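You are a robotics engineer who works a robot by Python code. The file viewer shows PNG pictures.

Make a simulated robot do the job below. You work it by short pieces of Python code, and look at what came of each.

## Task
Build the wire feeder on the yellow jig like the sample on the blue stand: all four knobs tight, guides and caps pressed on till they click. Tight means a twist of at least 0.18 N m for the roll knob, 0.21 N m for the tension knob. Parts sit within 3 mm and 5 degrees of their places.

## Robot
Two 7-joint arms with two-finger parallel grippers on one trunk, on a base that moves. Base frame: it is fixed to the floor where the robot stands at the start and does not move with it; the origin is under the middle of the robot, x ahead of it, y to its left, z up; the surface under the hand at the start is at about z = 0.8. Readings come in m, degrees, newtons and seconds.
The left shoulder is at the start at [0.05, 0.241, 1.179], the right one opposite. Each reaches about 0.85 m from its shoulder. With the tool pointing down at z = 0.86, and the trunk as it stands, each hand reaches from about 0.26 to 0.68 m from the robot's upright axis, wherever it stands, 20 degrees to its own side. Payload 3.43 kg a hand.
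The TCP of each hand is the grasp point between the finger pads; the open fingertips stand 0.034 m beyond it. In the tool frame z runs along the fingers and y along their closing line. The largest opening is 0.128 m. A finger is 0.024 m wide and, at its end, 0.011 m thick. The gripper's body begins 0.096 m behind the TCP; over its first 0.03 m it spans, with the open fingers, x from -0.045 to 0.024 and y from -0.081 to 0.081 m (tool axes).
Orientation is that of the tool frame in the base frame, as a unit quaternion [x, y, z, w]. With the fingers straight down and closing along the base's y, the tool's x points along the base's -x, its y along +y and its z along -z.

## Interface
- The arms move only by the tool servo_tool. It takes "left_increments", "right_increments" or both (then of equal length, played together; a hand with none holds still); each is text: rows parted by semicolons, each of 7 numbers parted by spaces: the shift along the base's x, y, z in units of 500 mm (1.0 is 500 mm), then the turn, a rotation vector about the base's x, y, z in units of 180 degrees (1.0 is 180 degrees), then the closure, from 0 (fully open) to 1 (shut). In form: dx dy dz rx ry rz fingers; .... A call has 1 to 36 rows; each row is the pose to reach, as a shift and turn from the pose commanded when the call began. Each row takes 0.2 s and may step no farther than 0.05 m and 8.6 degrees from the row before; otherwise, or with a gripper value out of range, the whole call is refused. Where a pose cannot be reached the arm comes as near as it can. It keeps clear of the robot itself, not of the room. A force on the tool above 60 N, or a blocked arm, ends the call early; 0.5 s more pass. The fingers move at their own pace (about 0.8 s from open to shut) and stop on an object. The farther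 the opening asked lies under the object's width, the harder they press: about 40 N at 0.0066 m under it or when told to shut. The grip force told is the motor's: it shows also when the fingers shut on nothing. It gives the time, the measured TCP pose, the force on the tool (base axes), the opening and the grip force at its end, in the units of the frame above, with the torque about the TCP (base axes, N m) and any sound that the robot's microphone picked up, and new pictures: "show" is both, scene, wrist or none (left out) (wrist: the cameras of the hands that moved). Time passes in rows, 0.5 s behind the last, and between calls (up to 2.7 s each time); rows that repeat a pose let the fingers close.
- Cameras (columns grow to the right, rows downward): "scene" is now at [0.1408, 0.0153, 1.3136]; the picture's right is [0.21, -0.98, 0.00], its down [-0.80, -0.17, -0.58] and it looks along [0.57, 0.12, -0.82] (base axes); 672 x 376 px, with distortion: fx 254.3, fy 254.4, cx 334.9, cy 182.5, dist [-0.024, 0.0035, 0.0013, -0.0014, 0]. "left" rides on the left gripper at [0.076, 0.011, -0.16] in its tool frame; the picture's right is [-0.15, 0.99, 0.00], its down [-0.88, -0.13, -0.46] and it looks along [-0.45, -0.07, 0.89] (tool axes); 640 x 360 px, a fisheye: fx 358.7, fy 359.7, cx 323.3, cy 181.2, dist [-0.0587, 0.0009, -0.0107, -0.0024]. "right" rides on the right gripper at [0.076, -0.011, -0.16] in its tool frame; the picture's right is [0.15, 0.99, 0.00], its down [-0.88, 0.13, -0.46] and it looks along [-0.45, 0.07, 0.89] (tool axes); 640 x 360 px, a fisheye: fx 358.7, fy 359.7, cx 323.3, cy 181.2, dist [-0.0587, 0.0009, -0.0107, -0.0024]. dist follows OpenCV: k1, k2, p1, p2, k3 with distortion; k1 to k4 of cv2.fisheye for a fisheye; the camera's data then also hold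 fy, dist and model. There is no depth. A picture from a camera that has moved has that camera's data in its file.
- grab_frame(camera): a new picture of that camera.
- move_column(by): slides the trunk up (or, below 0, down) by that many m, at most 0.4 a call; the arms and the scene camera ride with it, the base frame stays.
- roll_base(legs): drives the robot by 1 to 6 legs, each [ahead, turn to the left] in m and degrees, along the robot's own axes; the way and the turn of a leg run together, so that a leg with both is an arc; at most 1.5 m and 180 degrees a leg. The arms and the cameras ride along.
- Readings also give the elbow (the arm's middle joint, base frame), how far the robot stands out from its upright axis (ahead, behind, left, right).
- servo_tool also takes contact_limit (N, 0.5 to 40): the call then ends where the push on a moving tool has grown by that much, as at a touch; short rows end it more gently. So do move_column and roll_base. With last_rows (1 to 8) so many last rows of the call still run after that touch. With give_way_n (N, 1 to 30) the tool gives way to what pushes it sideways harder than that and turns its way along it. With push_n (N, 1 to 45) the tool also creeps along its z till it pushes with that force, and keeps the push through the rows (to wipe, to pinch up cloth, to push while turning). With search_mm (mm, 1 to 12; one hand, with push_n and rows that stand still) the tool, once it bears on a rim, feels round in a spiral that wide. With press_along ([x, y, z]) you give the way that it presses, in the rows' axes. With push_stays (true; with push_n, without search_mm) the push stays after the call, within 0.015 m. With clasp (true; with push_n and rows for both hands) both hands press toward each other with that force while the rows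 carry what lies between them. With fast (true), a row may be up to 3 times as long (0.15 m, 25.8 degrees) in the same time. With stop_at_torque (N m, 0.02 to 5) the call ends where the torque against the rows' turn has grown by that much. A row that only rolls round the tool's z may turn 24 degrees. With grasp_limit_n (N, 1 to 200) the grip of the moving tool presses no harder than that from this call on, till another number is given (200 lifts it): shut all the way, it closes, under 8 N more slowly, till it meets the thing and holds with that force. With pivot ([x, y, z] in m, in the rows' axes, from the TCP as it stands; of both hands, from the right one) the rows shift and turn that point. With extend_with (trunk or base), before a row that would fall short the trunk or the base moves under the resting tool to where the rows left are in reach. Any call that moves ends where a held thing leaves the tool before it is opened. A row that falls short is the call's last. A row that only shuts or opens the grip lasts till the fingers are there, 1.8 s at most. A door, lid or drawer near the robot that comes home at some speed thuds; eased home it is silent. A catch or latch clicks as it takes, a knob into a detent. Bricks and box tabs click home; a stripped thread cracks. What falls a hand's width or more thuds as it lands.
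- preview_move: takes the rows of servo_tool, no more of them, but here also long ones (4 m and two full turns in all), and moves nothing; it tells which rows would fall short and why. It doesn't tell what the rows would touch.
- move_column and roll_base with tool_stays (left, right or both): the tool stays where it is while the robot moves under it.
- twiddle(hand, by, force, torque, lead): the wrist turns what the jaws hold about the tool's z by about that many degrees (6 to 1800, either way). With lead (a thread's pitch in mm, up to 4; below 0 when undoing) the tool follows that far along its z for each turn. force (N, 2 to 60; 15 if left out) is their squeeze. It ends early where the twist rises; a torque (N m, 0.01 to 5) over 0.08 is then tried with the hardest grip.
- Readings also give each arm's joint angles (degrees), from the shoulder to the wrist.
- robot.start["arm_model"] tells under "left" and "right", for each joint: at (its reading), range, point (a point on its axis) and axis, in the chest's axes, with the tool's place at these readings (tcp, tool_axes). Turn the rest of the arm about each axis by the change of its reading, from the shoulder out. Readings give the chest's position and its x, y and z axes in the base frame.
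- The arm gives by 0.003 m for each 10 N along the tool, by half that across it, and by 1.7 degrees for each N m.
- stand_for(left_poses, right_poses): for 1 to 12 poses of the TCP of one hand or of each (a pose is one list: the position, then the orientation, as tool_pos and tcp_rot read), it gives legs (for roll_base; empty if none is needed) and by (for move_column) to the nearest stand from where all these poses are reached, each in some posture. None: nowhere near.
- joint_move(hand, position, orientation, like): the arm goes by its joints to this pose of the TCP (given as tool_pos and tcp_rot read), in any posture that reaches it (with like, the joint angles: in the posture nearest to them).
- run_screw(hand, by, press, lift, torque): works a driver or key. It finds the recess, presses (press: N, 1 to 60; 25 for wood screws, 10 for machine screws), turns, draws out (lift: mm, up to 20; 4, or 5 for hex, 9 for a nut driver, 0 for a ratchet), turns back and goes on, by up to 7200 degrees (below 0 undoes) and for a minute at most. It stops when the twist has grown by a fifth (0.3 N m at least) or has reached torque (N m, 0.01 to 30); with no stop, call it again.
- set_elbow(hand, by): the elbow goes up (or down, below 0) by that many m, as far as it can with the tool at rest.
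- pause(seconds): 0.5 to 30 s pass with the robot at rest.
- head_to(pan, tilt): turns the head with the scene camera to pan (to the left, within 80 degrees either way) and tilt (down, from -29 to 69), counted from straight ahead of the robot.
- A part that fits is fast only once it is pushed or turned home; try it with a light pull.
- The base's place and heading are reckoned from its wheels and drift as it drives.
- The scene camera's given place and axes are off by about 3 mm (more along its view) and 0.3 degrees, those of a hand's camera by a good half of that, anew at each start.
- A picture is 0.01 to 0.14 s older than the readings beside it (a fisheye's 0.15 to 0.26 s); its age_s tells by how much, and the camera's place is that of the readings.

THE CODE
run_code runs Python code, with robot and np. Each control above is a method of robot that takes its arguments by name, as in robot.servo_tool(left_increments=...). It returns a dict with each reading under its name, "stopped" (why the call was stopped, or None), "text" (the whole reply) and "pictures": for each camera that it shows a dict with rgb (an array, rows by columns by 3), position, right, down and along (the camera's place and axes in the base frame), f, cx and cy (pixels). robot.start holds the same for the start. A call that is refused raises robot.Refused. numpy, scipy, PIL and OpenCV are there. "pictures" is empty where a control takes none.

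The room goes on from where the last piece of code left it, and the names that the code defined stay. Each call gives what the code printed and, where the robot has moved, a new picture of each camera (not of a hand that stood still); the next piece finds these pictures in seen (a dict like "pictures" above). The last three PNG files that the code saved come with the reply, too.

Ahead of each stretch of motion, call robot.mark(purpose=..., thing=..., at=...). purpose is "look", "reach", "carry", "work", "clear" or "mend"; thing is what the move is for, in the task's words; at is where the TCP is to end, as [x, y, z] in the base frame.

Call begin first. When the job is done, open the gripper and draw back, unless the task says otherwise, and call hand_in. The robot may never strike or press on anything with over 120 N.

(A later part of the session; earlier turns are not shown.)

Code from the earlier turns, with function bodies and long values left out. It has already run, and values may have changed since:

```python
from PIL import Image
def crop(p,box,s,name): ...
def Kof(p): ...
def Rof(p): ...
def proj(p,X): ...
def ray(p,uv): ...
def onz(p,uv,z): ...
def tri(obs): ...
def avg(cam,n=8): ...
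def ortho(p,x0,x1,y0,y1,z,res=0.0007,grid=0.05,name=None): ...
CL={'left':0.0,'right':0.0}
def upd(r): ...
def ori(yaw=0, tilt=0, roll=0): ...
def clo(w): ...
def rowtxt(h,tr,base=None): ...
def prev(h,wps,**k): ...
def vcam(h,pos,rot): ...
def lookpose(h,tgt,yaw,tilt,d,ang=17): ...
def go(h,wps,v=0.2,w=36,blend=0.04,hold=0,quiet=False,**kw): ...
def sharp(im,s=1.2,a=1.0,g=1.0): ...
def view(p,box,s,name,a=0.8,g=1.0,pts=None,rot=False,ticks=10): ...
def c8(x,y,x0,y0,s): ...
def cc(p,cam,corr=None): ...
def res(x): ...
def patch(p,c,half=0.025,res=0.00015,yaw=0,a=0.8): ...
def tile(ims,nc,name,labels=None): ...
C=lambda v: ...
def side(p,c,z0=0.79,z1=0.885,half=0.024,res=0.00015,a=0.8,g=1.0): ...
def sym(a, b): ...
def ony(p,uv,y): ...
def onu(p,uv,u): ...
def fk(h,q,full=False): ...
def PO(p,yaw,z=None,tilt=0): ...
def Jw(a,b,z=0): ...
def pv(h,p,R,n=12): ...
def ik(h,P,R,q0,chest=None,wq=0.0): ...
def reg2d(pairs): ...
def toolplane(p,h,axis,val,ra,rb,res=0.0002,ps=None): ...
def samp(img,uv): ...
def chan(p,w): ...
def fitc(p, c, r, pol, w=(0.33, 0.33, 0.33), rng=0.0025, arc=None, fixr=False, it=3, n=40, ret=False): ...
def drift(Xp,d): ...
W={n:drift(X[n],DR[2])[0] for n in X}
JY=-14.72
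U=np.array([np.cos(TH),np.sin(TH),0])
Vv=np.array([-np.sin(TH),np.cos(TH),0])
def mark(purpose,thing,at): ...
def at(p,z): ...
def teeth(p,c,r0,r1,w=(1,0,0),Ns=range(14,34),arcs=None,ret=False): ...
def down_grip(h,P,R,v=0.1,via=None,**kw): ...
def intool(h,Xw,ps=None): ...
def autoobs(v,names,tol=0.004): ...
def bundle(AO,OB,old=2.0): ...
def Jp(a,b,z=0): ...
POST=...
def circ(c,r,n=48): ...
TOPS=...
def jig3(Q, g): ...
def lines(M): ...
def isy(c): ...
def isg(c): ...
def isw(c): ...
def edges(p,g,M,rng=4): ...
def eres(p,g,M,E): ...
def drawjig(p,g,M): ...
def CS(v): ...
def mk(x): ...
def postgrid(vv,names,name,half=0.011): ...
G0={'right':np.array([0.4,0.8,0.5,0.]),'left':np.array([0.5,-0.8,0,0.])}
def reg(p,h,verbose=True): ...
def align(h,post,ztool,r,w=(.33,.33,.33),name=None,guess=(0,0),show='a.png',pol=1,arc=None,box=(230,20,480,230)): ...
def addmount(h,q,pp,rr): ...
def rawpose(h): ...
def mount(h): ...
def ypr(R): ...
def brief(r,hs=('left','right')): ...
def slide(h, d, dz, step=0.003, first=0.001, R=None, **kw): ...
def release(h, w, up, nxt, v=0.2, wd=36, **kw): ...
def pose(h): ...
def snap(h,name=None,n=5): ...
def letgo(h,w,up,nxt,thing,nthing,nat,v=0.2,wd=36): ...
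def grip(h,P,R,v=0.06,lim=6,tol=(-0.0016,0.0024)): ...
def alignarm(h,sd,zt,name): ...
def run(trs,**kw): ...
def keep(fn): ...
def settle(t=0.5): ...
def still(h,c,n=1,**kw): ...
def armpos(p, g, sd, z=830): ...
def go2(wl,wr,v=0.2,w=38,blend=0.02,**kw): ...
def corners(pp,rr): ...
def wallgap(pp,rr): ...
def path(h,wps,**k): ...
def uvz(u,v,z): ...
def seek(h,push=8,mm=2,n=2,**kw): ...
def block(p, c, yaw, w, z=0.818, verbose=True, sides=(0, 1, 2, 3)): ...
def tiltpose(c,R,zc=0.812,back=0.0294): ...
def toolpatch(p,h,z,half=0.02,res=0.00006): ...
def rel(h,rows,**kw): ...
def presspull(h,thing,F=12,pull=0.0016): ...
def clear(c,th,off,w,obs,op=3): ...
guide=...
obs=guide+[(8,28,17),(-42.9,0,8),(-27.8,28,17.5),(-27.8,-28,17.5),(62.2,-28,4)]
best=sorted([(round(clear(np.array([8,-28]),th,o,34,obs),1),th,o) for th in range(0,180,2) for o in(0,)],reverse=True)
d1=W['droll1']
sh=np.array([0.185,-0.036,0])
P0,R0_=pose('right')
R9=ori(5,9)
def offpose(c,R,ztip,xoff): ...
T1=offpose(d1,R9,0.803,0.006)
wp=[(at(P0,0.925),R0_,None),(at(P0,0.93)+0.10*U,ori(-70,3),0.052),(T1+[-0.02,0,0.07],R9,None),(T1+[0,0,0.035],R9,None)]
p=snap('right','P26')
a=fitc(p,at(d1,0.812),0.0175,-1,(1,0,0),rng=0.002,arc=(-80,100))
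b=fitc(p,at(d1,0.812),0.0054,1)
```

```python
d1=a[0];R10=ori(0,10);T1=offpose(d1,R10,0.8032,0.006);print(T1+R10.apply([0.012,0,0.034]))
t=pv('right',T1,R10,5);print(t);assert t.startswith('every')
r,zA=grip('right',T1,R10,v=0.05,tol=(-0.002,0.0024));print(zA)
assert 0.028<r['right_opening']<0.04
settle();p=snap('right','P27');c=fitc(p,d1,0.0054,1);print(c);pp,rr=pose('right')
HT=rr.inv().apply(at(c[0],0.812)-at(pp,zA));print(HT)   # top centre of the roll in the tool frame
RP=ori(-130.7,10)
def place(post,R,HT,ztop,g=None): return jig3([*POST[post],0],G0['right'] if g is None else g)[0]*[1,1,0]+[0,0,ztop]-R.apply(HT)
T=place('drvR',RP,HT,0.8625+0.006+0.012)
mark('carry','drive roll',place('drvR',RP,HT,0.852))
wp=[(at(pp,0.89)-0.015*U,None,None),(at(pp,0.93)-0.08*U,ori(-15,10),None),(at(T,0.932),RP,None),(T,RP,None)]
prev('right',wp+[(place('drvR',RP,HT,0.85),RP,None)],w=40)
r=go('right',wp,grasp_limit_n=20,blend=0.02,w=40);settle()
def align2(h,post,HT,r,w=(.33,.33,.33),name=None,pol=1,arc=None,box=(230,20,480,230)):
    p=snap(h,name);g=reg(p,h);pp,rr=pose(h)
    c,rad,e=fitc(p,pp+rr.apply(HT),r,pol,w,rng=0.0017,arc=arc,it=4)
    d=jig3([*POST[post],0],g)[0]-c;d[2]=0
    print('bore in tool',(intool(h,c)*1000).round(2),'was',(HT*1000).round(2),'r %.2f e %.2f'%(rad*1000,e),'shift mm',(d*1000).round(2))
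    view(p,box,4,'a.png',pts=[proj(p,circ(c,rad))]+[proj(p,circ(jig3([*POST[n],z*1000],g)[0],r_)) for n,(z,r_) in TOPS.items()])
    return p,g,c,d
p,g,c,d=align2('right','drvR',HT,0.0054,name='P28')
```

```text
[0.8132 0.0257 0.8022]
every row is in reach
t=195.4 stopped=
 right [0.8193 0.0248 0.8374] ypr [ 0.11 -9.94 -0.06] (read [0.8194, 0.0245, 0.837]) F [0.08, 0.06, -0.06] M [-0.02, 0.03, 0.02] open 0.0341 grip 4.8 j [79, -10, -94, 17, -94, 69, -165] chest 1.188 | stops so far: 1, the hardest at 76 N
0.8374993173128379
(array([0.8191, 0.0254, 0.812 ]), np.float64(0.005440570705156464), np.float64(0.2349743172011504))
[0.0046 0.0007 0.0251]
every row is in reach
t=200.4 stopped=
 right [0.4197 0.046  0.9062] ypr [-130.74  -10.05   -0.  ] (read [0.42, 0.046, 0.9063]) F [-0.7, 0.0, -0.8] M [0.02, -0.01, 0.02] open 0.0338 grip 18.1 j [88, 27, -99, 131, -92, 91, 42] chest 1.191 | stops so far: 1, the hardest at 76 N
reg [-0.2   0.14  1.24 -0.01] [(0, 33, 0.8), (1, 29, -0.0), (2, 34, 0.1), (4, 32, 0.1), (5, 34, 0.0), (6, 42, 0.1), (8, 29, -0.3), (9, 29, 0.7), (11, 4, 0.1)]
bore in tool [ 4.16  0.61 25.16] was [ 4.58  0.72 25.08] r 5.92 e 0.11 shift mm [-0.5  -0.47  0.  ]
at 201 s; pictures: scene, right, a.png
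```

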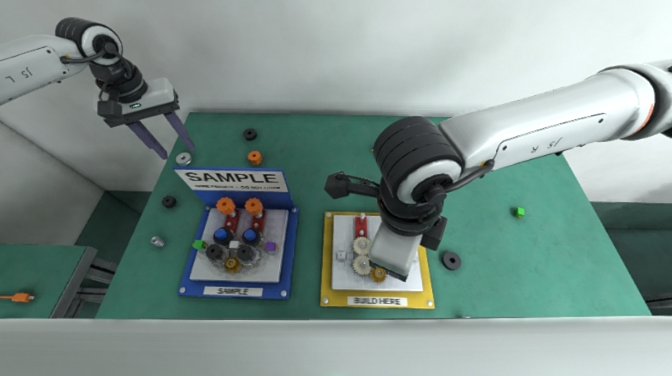

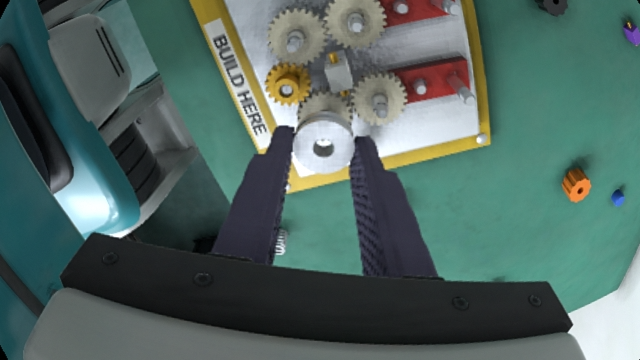

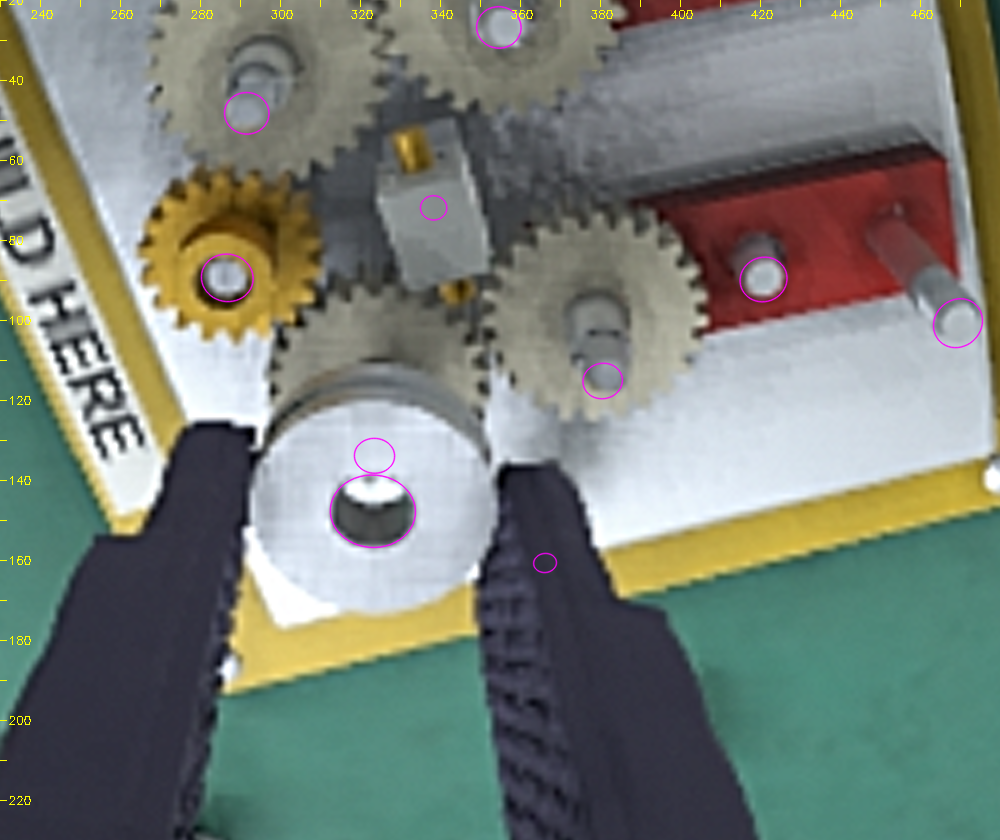

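```python
def insert(h,post,HT,g,ztop,thing,c=None,lim=4,step=0.003,tol=0.0035,extra=np.zeros(3)):
    pp,rr=pose(h);top=pp+rr.apply(HT);c=top if c is None else c
    d=jig3([*POST[post],0],g)[0]-c+extra;d[2]=0
    r=slide(h,d,top[2]-ztop+0.004,step=step,first=0.002,contact_limit=lim)
    pp,rr=pose(h);z=(pp+rr.apply(HT))[2];print('top at %.4f, aim %.4f'%(z,ztop))
    if z>ztop+tol:
        mark('work',thing,pp-[0,0,z-ztop]);r=seek(h,8,1.5,press_along=[0,0,-1]);pp,rr=pose(h);z=(pp+rr.apply(HT))[2];print('top at %.4f'%z)
    return z
pp,rr=pose('right')
z=insert('right','drvR',HT,g,0.852,'drive roll',c=(c+pp+rr.apply(HT))/2)
```

```text
t=203.9 stopped=stopped in row 12 (right hand): the force on the tool changed by as much as was asked; the commanded pose now 
 right [0.4187 0.0447 0.8773] ypr [-130.72  -10.04    0.13] (read [0.4191, 0.0448, 0.8773]) F [-0.6, 0.0, 1.2] M [-0.03, 0.0, 0.0] open 0.0338 grip 18.7 j [84, 27, -102, 130, -97, 89, 42] chest 1.191 | stops so far: 1, the hardest at 76 N
top at 0.8518, aim 0.8520
at 204 s; pictures: scene, right
```

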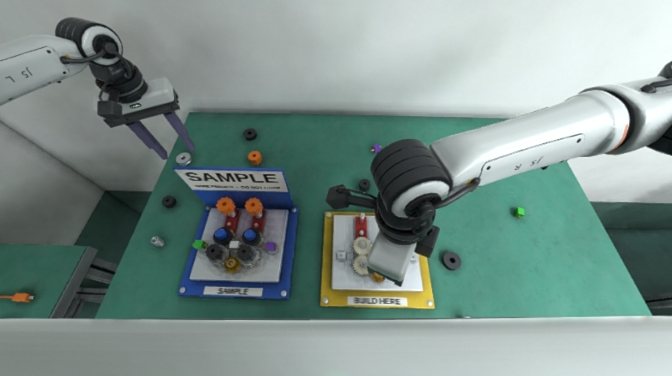

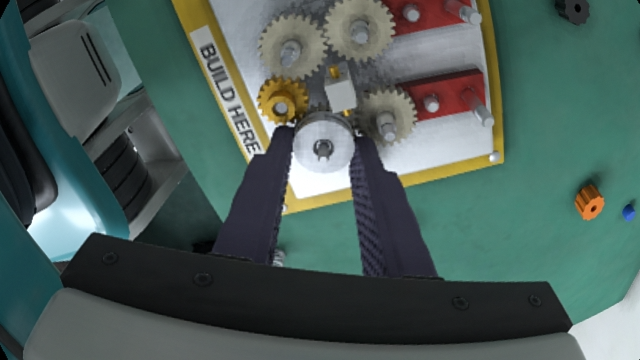

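```python
P0,R0_=pose('right');mark('clear','drive roll',at(P0,0.92));r=still('right',clo(0.0405));settle()
p=snap('right','P29');g=reg(p,'right')
def gearc(p,g,n,z=840,arc=None):
    c=fitc(p,jig3([*POST[n],z],g)[0],0.018,-1,(1,0.3,-1.3),rng=0.002,arc=arc,n=96);q=c[0]-jig3([0,0,0],g)[0];t=np.radians(JY+g[3])
    print(n,round(1000*(q[0]*np.cos(t)+q[1]*np.sin(t)),2),round(1000*(-q[0]*np.sin(t)+q[1]*np.cos(t)),2),round(c[1]*1000,2),round(c[2],2))
tile([patch(p,jig3([8,y,857.5],g)[0],0.008,0.00005,JY) for y in(28,-28)]+[patch(C('P28'),jig3([8,y,857.5],reg(C('P28'),'right',False))[0],0.008,0.00005,JY) for y in(28,-28)],4,'b.png')
q1=W['proll1'];mark('reach','pressure roll',at(q1,0.8365))
wp=[(at(P0,0.918),R0_,None),(at(q1,0.905)+0.015*U,ori(-50),0.052),(at(q1,0.872),ori(-32.7),None)]
prev('right',wp+[(at(q1,0.836),None,None)],w=40)
r=go('right',wp,w=40,blend=0.015);settle()
p=snap('right','P30');a=fitc(p,at(q1,0.812),0.017,1,(0,1,0),rng=0.002,arc=(-120,50));b=fitc(p,at(q1,0.812),0.0054,1);print(a,b)
Image.fromarray(patch(p,at(q1,0.812),0.025,0.00008)).save('a.png')
```

```text
t=204.7 stopped=
 right [0.4187 0.0447 0.8773] ypr [-130.72  -10.04    0.13] (read [0.4191, 0.0447, 0.8772]) F [0.12, -0.09, 0.14] M [0.0, 0.01, -0.01] open 0.0407 grip 0.0 j [84, 27, -102, 130, -97, 89, 42] chest 1.191 | stops so far: 1, the hardest at 76 N
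reg [ 0.06 -0.5   1.44 -0.05] [(0, 34, 0.9), (1, 31, -0.1), (2, 31, -0.0), (4, 33, 0.1), (5, 36, 0.1), (6, 40, 0.1), (8, 28, -0.3), (9, 26, 0.8), (11, 4, 0.2)]
every row is in reach
t=208.8 stopped=
 right [ 0.4077 -0.081   0.8718] ypr [-32.74   0.1   -0.06] (read [0.4068, -0.0805, 0.872]) F [-0.1, -0.7, 0.2] M [0.01, -0.01, -0.02] open 0.0514 grip 0.1 j [85, 65, -106, 141, -108, 79, -83] chest 1.190 | stops so far: 1, the hardest at 76 N
(array([ 0.4069, -0.0804,  0.812 ]), np.float64(0.018120415215221095), np.float64(0.21446724071261247)) (array([ 0.4066, -0.0814,  0.812 ]), np.float64(0.005524811871756814), np.float64(0.21271611267760404))
at 209 s; pictures: scene, right, b.png, a.png
```

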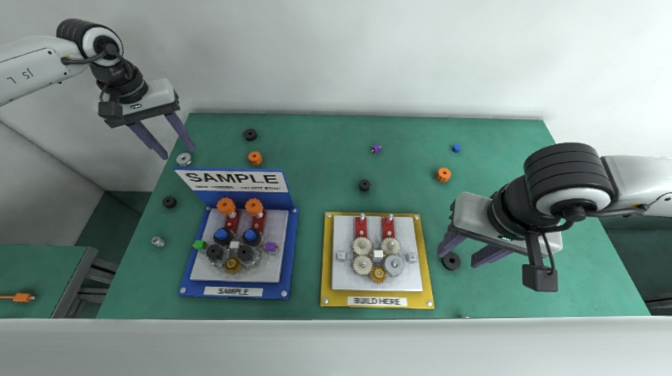

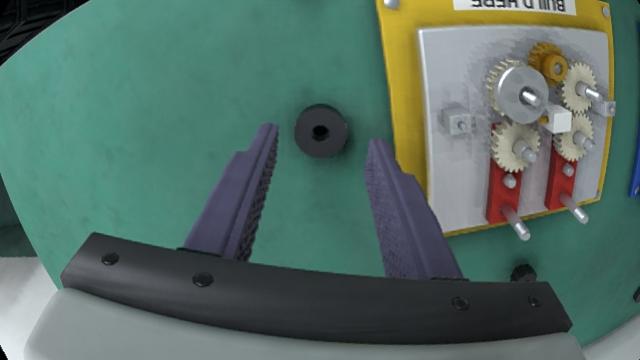

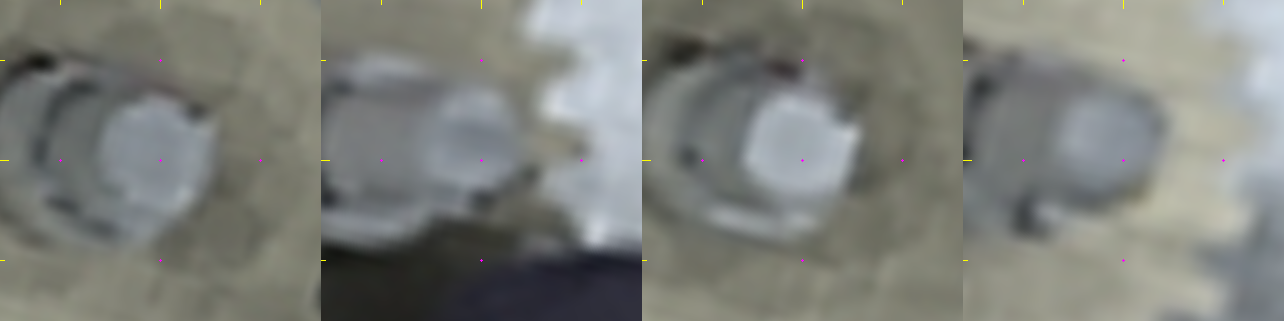

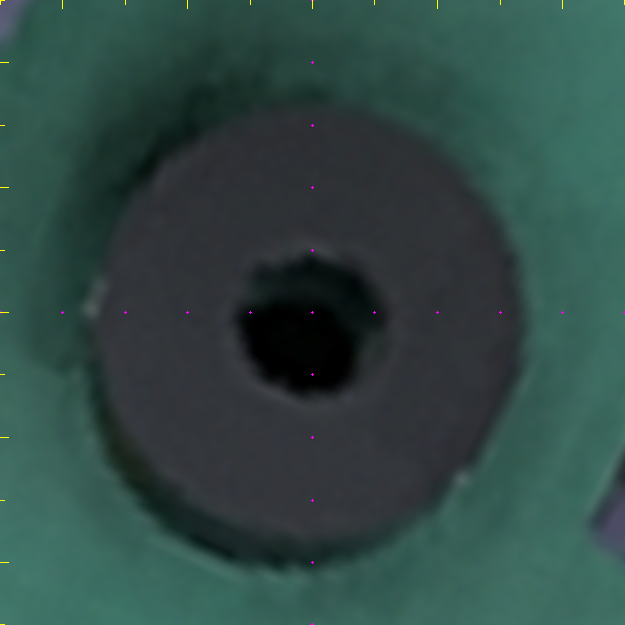

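```python
POST['idlR']=(8.6,-27.7);POST['idlL']=(8.1,28.2)
q1=np.array([0.4069,-0.0815,0.812]);RP=ori(-32.7)
r,zA=grip('right',at(q1,0.837),RP,v=0.05,tol=(-0.002,0.0024));print(zA)
assert 0.028<r['right_opening']<0.04
settle();p=snap('right','P31');c=fitc(p,q1,0.0055,1);print(c);pp,rr=pose('right')
HT=rr.inv().apply(at(c[0],0.812)-at(pp,zA));print(HT)
T=place('idlR',RP,HT,0.858+0.008+0.012)
mark('carry','pressure roll',place('idlR',RP,HT,0.852))
wp=[(at(pp,0.89)+0.012*U,None,None),(at(pp,0.918)+0.02*U+0.03*Vv,None,None),(at(T,0.918),RP,None),(T,RP,None)]
prev('right',wp+[(place('idlR',RP,HT,0.85),RP,None)],w=40)
r=go('right',wp,grasp_limit_n=20,blend=0.015,v=0.15);settle()
p,g,c,d=align2('right','idlR',HT,0.0054,name='P32')
```

```text
t=212.6 stopped=
 right [ 0.4067 -0.0811  0.837 ] ypr [-32.7   -0.11   0.02] (read [0.4068, -0.0803, 0.8365]) F [-0.08, -0.18, 0.18] M [0.01, 0.04, 0.0] open 0.0342 grip 5.4 j [81, 64, -110, 138, -115, 75, -82] chest 1.192 | stops so far: 1, the hardest at 76 N
0.8370852586204367
(array([ 0.407 , -0.0805,  0.812 ]), np.float64(0.005488445431785657), np.float64(0.1576947444982144))
[0.0001 0.0005 0.0251]
every row is in reach
t=215.5 stopped=
 right [0.4557 0.0361 0.9029] ypr [-32.73  -0.14   0.03] (read [0.4567, 0.0362, 0.9019]) F [0.6, -0.8, -0.7] M [0.01, -0.02, 0.04] open 0.0336 grip 17.8 j [89, 36, -101, 132, -99, 82, -63] chest 1.192 | stops so far: 1, the hardest at 76 N
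reg [0.44 1.04 0.92 0.  ] [(0, 29, 0.3), (1, 20, 0.1), (2, 28, -0.0), (3, 42, -0.2), (5, 32, 0.2), (6, 43, -0.1), (7, 46, 0.0), (9, 4, 0.8)]
bore in tool [ 0.25  0.62 25.08] was [ 0.09  0.52 25.09] r 6.78 e 0.15 shift mm [-0.49  0.23  0.  ]
at 216 s; pictures: scene, right, a.png
```

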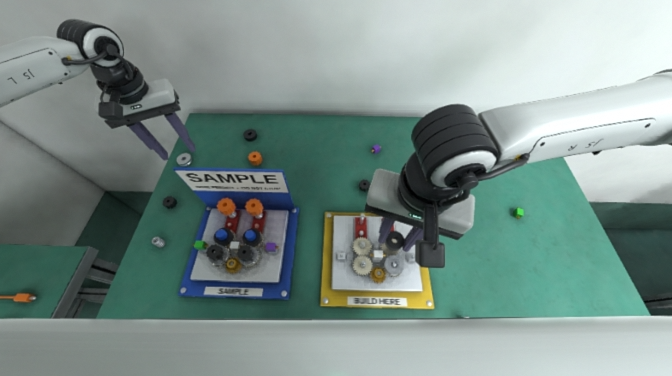

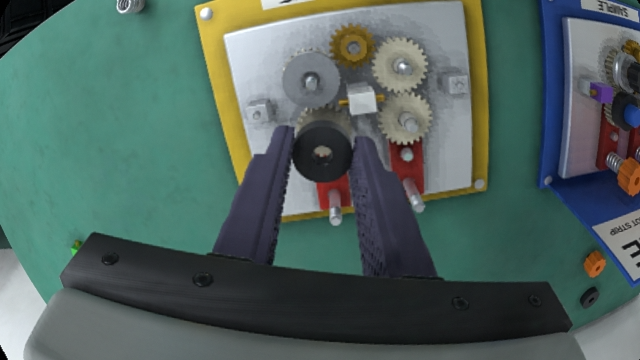

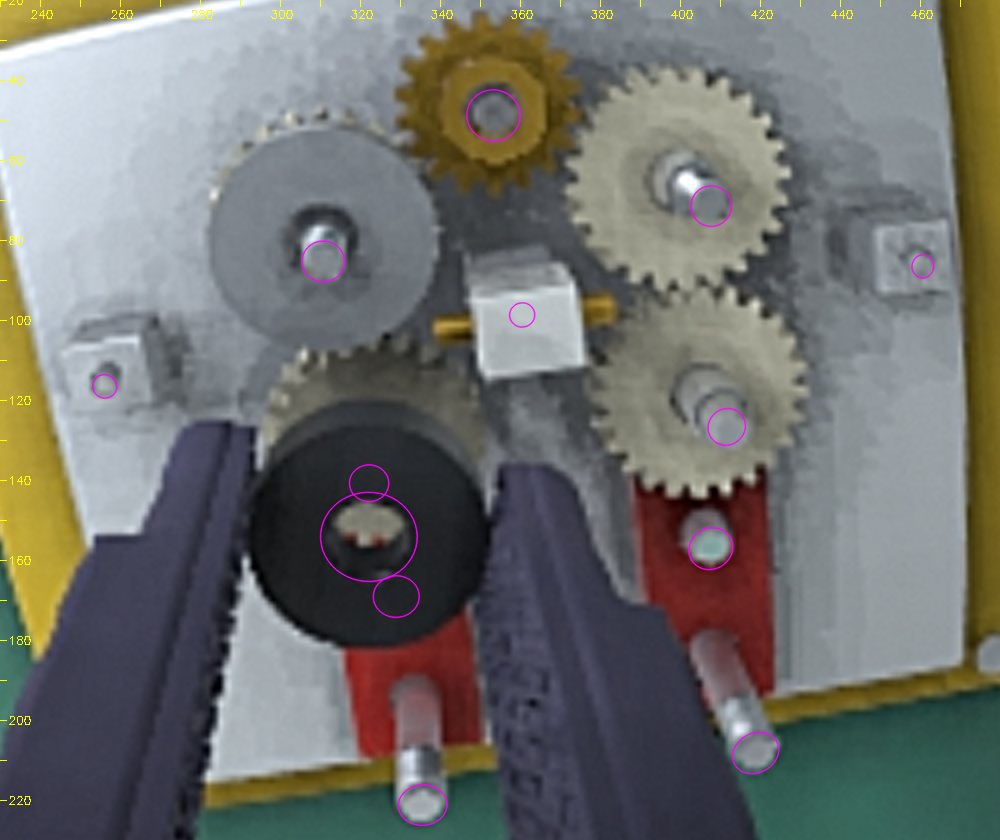

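```python
z=insert('right','idlR',HT,g,0.852,'pressure roll')
s1=W['spring1'];p=C('P32');print(tri([(C('P32'),(128,-1)),(C('P6'),(228,251))]) if 0 else '')
tile([side(C('P6'),s1,0.79,0.84,res=0.0001),side(C('P16'),s1,0.79,0.84,res=0.0001),side(C('P12'),s1,0.79,0.84,res=0.0001)],3,'a.png')
P0,R0_=pose('right')
for yaw,tilt in((-185,15),(-185,20),(-185,25),(-200,20),(-160,22),(-10,-22)):
    R=ori(yaw,tilt);Pq=at(s1,0.808)-R.apply([0,0,0.034])
    tr=path('right',[(at(P0,0.92),None,None),(Pq+[0.06,0,0.06],R,None),(Pq+[0.01,0,0.03],R,None),(Pq,R,None)],w=40,n=30)
    print(yaw,tilt,robot.preview_move(right_increments=rowtxt('right',tr))['text'][:260])
```

```text
t=217.9 stopped=stopped in row 7 (right hand): the force on the tool changed by as much as was asked; the commanded pose now l
 right [0.4543 0.036  0.8893] ypr [-32.68  -0.23   0.02] (read [0.4538, 0.0356, 0.8893]) F [0.8, 1.0, -0.8] M [0.01, 0.0, 0.03] open 0.0336 grip 18.2 j [87, 36, -102, 132, -101, 81, -63] chest 1.192 | stops so far: 1, the hardest at 76 N
top at 0.8642, aim 0.8520
t=235.7 stopped=
 right [0.4537 0.0369 0.8736] ypr [-31.83  -0.1    0.06] (read [0.4531, 0.0373, 0.8737]) F [0.06, 0.0, 6.77] M [-0.03, 0.0, -0.06] open 0.0324 grip 19.9 j [84, 36, -102, 131, -104, 81, -64] chest 1.192 | the right tool went since the first touch: [-0.0004, -0.0003, -0.0027] | stops so far: 1, the hardest at 76 N
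top at 0.8485

-185 15 every row is in reach
-185 20 every row is in reach
-185 25 every row is in reach
-200 20 every row is in reach
-160 22 every row is in reach
-10 -22 every row is in reach
at 236 s; pictures: scene, right, a.png
```

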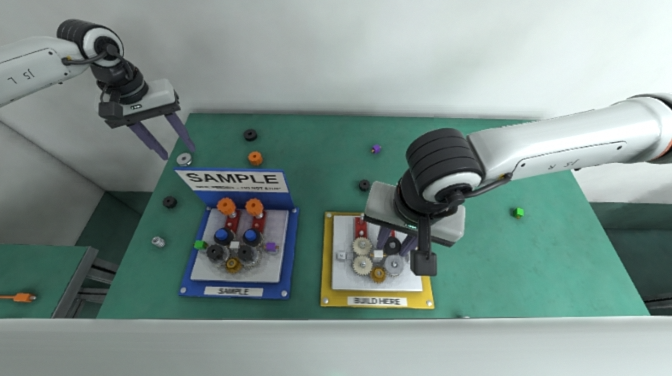

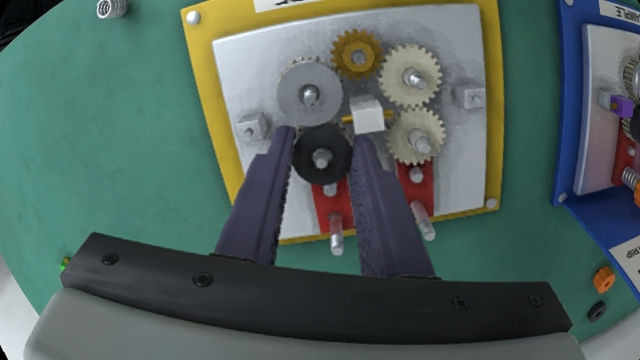

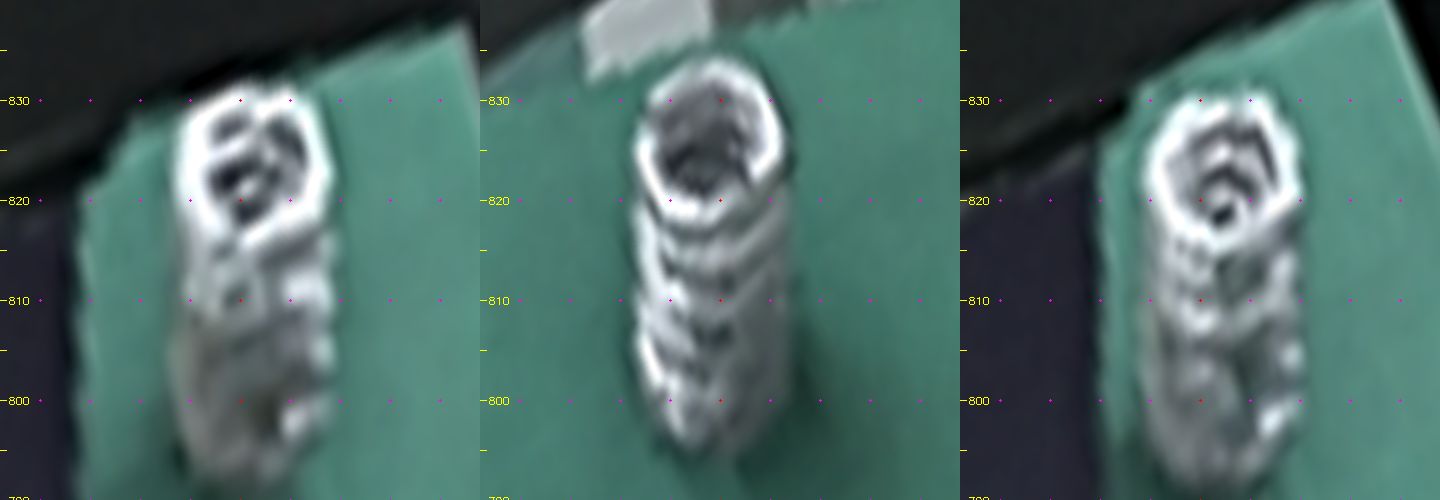

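```python
P0,R0_=pose('right');mark('clear','pressure roll',at(P0,0.92));r=still('right',clo(0.0405));settle()
p=snap('right','P33');g=reg(p,'right')
view(p,(260,40,460,210),6,'a.png',g=0.75,pts=[proj(p,circ(jig3([*POST[n],852],g)[0],0.0172)) for n in('idlR','drvR')])
```

```text
t=237.0 stopped=
 right [0.4537 0.0368 0.8736] ypr [-31.83  -0.1    0.06] (read [0.453, 0.0371, 0.8738]) F [-0.09, -0.03, -0.13] M [0.01, -0.02, -0.01] open 0.0424 grip 0.1 j [84, 35, -102, 131, -104, 81, -64] chest 1.192 | stops so far: 1, the hardest at 76 N
reg [ 0.6   1.75  0.65 -0.1 ] [(0, 42, 0.1), (1, 25, -0.0), (2, 24, -0.0), (3, 42, -0.1), (5, 37, 0.1), (6, 38, -0.1), (7, 48, 0.1), (9, 5, 0.9)]
at 238 s; pictures: scene, right, a.png
```

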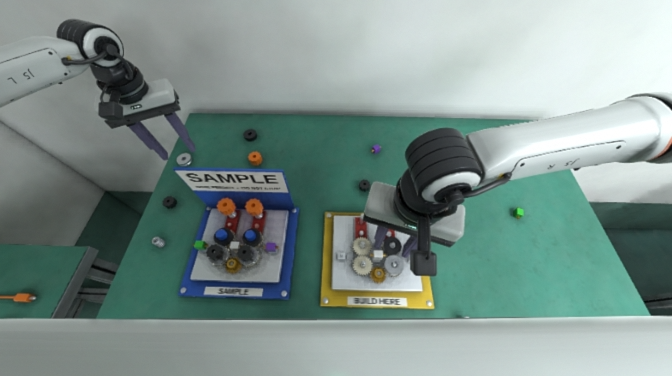

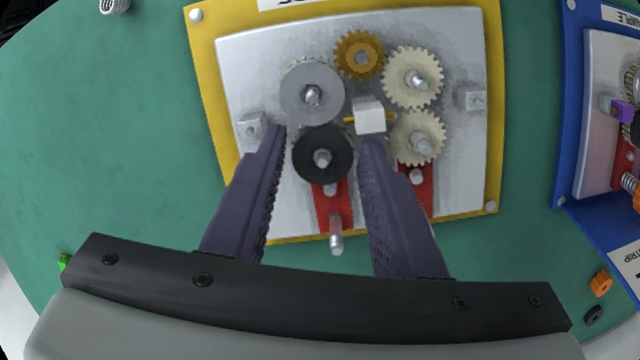

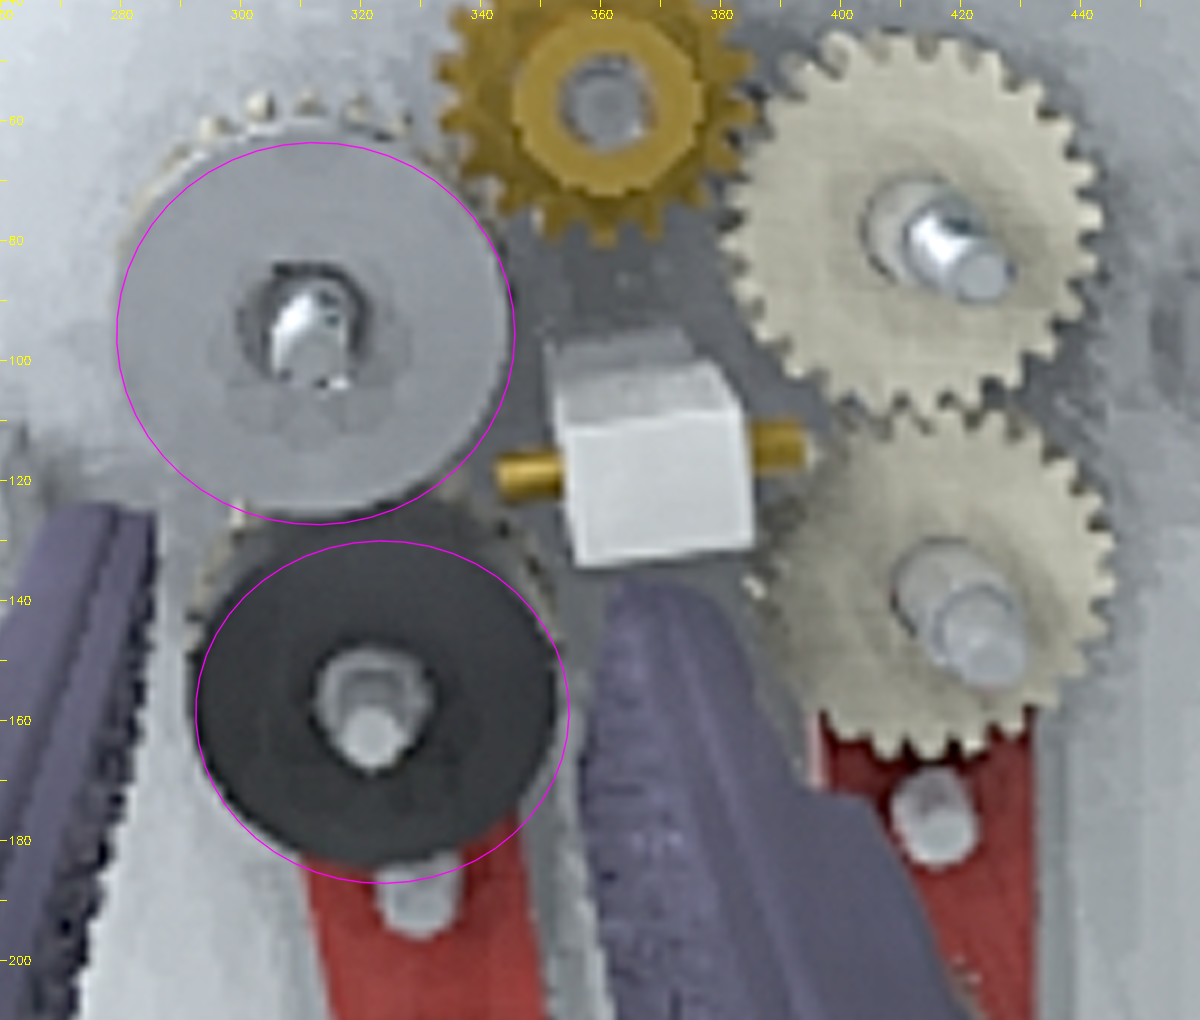

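```python
POST['idlR']=(7.6,-28.7)
s1=at(W['spring1'],0.824)+[0.001,0,0];RS=ori(-185,17);Pq=at(s1,0.808)-RS.apply([0,0,0.034])
wp=[(at(P0,0.92),None,None),(uvz(0.42,0.07,0.915),ori(-90,6),0.034),(Pq+[0.045,0,0.055],RS,None),(Pq+[0.009,0,0.03],RS,None)]
prev('right',wp+[(Pq,RS,None)],w=40)
mark('reach','spring',Pq)
r=go('right',wp,w=40,blend=0.015);settle()
p=snap('right','P34');a=fitc(p,s1,0.0075,-1,(1,0,0),rng=0.003,arc=(70,280),it=5);b=fitc(p,s1,0.005,1,rng=0.002,it=5);print(a,b)
Image.fromarray(patch(p,s1,0.02,0.00006)).save('a.png')
```

```text
every row is in reach
t=242.8 stopped=
 right [ 0.3228 -0.0571  0.8695] ypr [174.9  -16.96  -0.07] (read [0.322, -0.0571, 0.8683]) F [-0.1, 0.5, 0.2] M [0.01, 0.01, 0.01] open 0.0346 grip 0.1 j [76, 64, -102, 143, -98, 85, 72] chest 1.194 | stops so far: 1, the hardest at 76 N
(array([ 0.3001, -0.0552,  0.824 ]), np.float64(0.007162095840528156), np.float64(0.13172445888857592)) (array([ 0.3045, -0.056 ,  0.824 ]), np.float64(0.0047262295905776165), np.float64(0.2482162311682819))
at 243 s; pictures: scene, right, a.png
```

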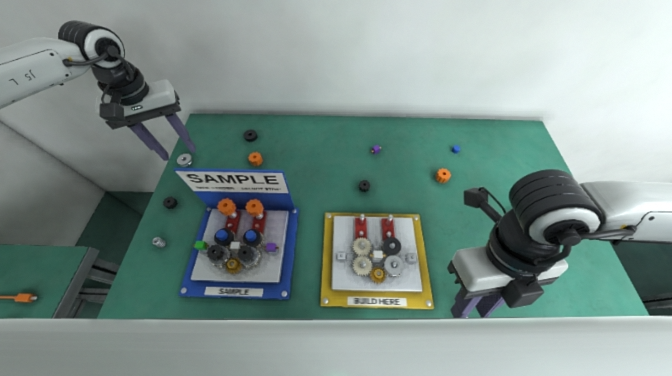

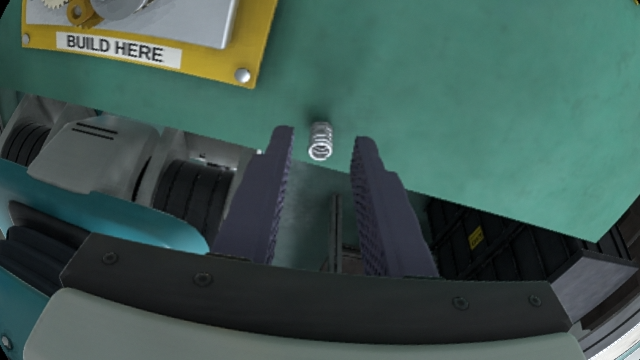

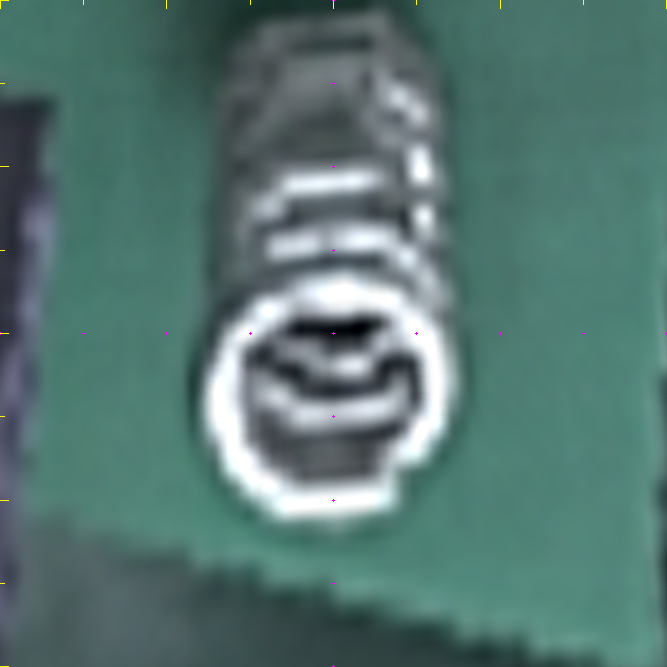

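```python
s1=np.array([0.3002,-0.0555,0.824]);Pq=at(s1,0.808)-RS.apply([0,0,0.034])
t=pv('right',Pq,RS,5);print(t);assert t.startswith('every')
r,zA=grip('right',Pq,RS,v=0.05,tol=(-0.003,0.003));print(zA)
assert 0.011<r['right_opening']<0.018
settle();p=snap('right','P35');pp,rr=pose('right')
Image.fromarray(patch(p,s1,0.02,0.00006)).save('b.png')
c=fitc(p,s1,0.006,-1,(1,0,0),rng=0.002,it=1) if 0 else None
print(intool('right',s1))
```

```text
every row is in reach
t=246.6 stopped=
 right [ 0.3099 -0.0563  0.8394] ypr [174.89 -16.94  -0.06] (read [0.3095, -0.056, 0.8396]) F [-0.13, -0.09, 0.09] M [0.01, 0.03, -0.01] open 0.0166 grip 7.9 j [71, 64, -106, 142, -105, 82, 72] chest 1.194 | stops so far: 1, the hardest at 76 N
0.8398180566563763
[-0.0048  0.0001  0.0174]
at 247 s; pictures: scene, right, b.png
```

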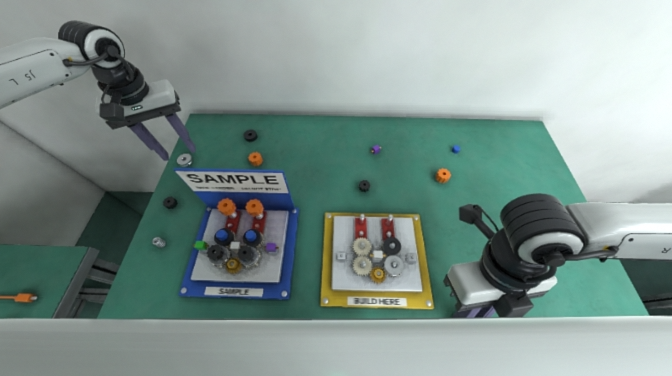

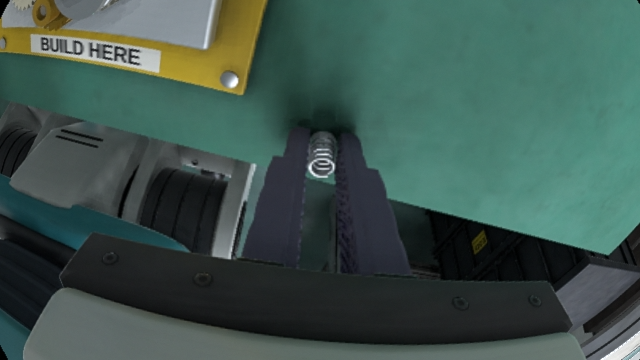

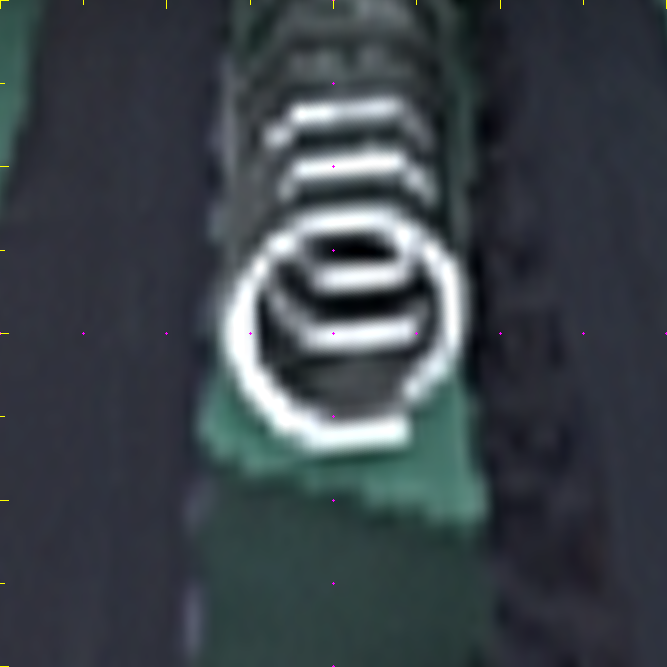

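```python
HT=intool('right',[0.3002,-0.0563,0.824]);RP=ori(-190,17)
T=place('studR',RP,HT,0.8655+0.006+0.024)
mark('carry','spring',place('studR',RP,HT,0.854))
wp=[(pp+[0.012,0,0.035],None,None),(at(pp,0.925)+[0.06,0.005,0],None,None),(at(T,0.928),RP,None),(T,RP,None)]
prev('right',wp+[(place('studR',RP,HT,0.85),RP,None)],w=40)
r=go('right',wp,grasp_limit_n=15,blend=0.02,v=0.18);settle()
p=snap('right','P36');g=reg(p,'right');pp,rr=pose('right');c=pp+rr.apply(HT);print((jig3([*POST['studR'],0],g)[0]-c)[:2]*1000)
view(p,(230,20,480,230),4,'a.png',pts=[proj(p,circ(c,0.0065))]+[proj(p,circ(jig3([*POST[n],z*1000],g)[0],r_)) for n,(z,r_) in TOPS.items()])
```

```text
every row is in reach
t=249.7 stopped=
 right [0.5174 0.0225 0.9107] ypr [170.08 -16.88  -0.06] (read [0.5173, 0.0223, 0.9105]) F [0.0, 0.3, -0.3] M [0.01, 0.01, 0.01] open 0.0162 grip 12.2 j [85, 31, -94, 104, -80, 91, 69] chest 1.192 | stops so far: 1, the hardest at 76 N
reg [-2.41  1.44  0.59 -0.06] [(0, 13, -0.2), (2, 21, 0.1), (3, 42, -0.1), (4, 18, 0.1), (6, 34, -0.1), (7, 54, 0.1), (10, 3, -0.0), (11, 4, -0.2)]
[-3.5763  0.0046]
at 250 s; pictures: scene, right, a.png
```

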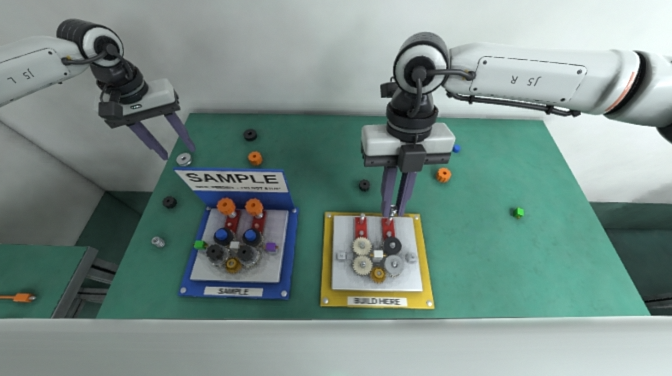

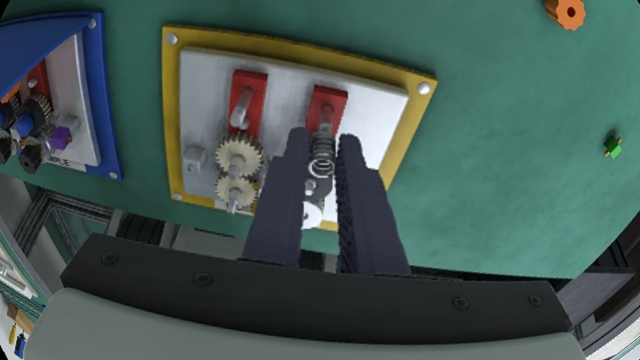

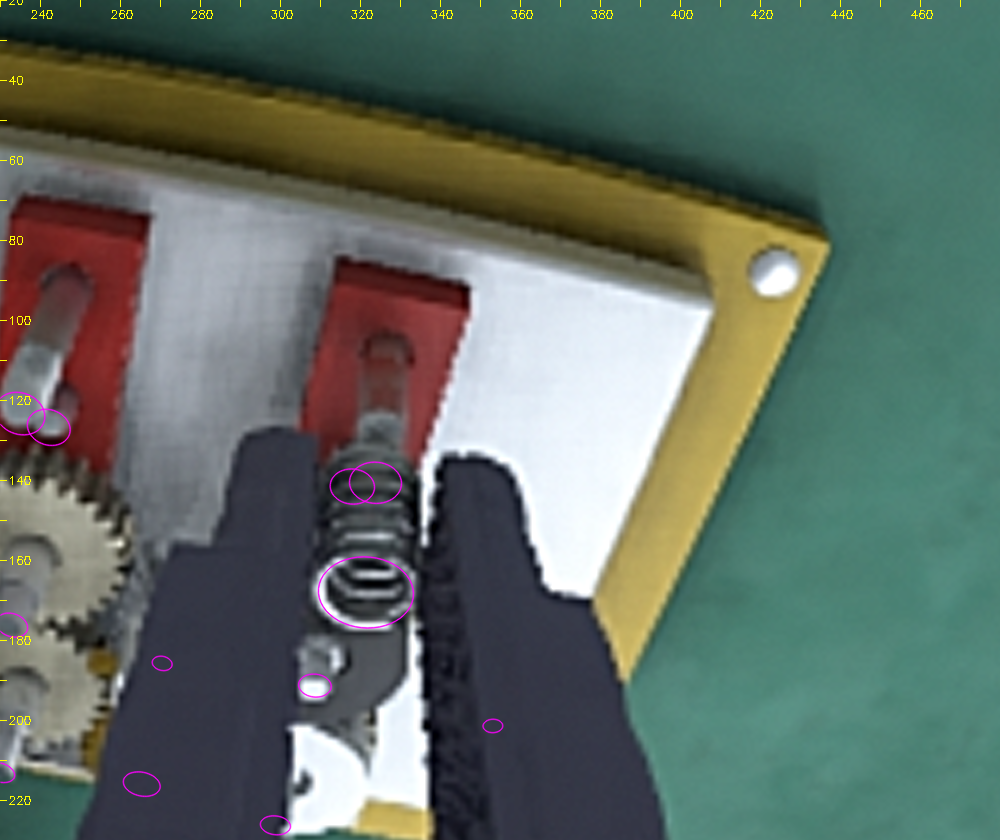

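```python
def insert(h,post,HT,g,ztop,thing,c=None,lim=4,step=0.003,first=0.002,extra=np.zeros(3)):
    pp,rr=pose(h);top=pp+rr.apply(HT);c=top if c is None else c
    d=jig3([*POST[post],0],g)[0]-c+extra;d[2]=0
    r=slide(h,d,top[2]-ztop+0.004,step=step,first=first,contact_limit=lim)
    pp,rr=pose(h);z=(pp+rr.apply(HT))[2];print('top at %.4f, aim %.4f'%(z,ztop));return z
z=insert('right','studR',HT,g,0.854,'spring',first=0.001)
```

```text
t=254.2 stopped=stopped in row 16 (right hand): the force on the tool changed by as much as was asked; the commanded pose now 
 right [0.5133 0.021  0.8687] ypr [169.86 -17.05   0.26] (read [0.5132, 0.021, 0.8691]) F [-1.4, 0.3, 0.9] M [0.0, -0.02, 0.0] open 0.0162 grip 12.1 j [81, 31, -96, 103, -84, 87, 68] chest 1.192 | stops so far: 1, the hardest at 76 N
top at 0.8535, aim 0.8540
at 254 s; pictures: scene, right
```

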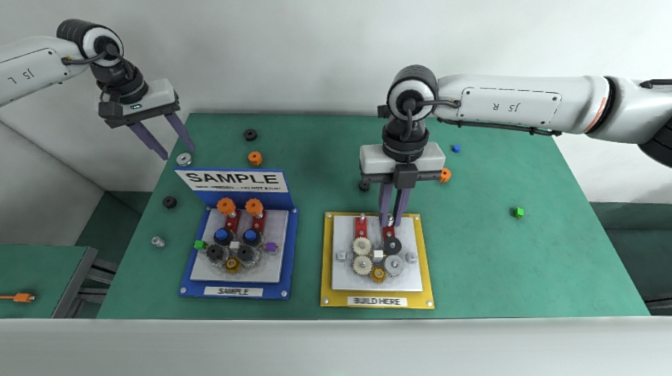

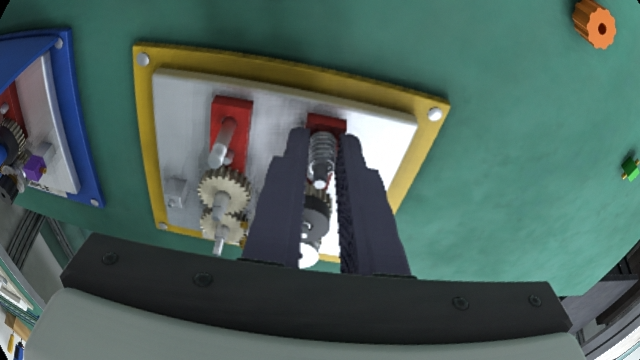

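```python
P0,R0_=pose('right');mark('clear','spring',at(P0,0.92));r=still('right',clo(0.028))
k1=at(W['oknob1'],0.825);mark('reach','tension knob',at(k1,0.845))
wp=[(at(P0,0.912)+[0.006,0,0],None,None),(at(k1,0.915)+[-0.02,0.05,0],ori(-125,4),0.048),(at(k1,0.882),ori(-90),None)]
r=go('right',wp,w=40,blend=0.015);settle()
p=snap('right','P37');a=fitc(p,k1,0.004,1,(1,0,0));print(a,teeth(p,a[0],0.0138,0.015,Ns=range(6,16)))
tile([patch(p,k1,0.02,0.00006),side(p,a[0],0.78,0.78+0.04002,half=0.02001,res=0.00006)],2,'a.png') if 0 else Image.fromarray(patch(p,k1,0.02,0.00006)).save('a.png')
```

```text
t=254.9 stopped=
 right [0.5133 0.021  0.8687] ypr [169.86 -17.05   0.26] (read [0.5131, 0.0209, 0.869]) F [0.14, -0.29, 0.36] M [-0.01, 0.01, 0.01] open 0.0279 grip 0.1 j [81, 31, -96, 103, -84, 87, 68] chest 1.192 | stops so far: 1, the hardest at 76 N
t=258.8 stopped=
 right [ 0.5986 -0.1547  0.8814] ypr [-89.93   0.01  -0.09] (read [0.5996, -0.1547, 0.8804]) F [-0.3, -0.2, -0.3] M [-0.02, 0.01, 0.0] open 0.0483 grip 0.1 j [83, 50, -95, 96, -95, 81, -56] chest 1.193 | stops so far: 1, the hardest at 76 N
(array([ 0.5983, -0.1536,  0.825 ]), np.float64(0.004201094388832788), np.float64(0.08029169606289843)) (10, 26.56, np.float64(14.3))
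at 259 s; pictures: scene, right, a.png
```

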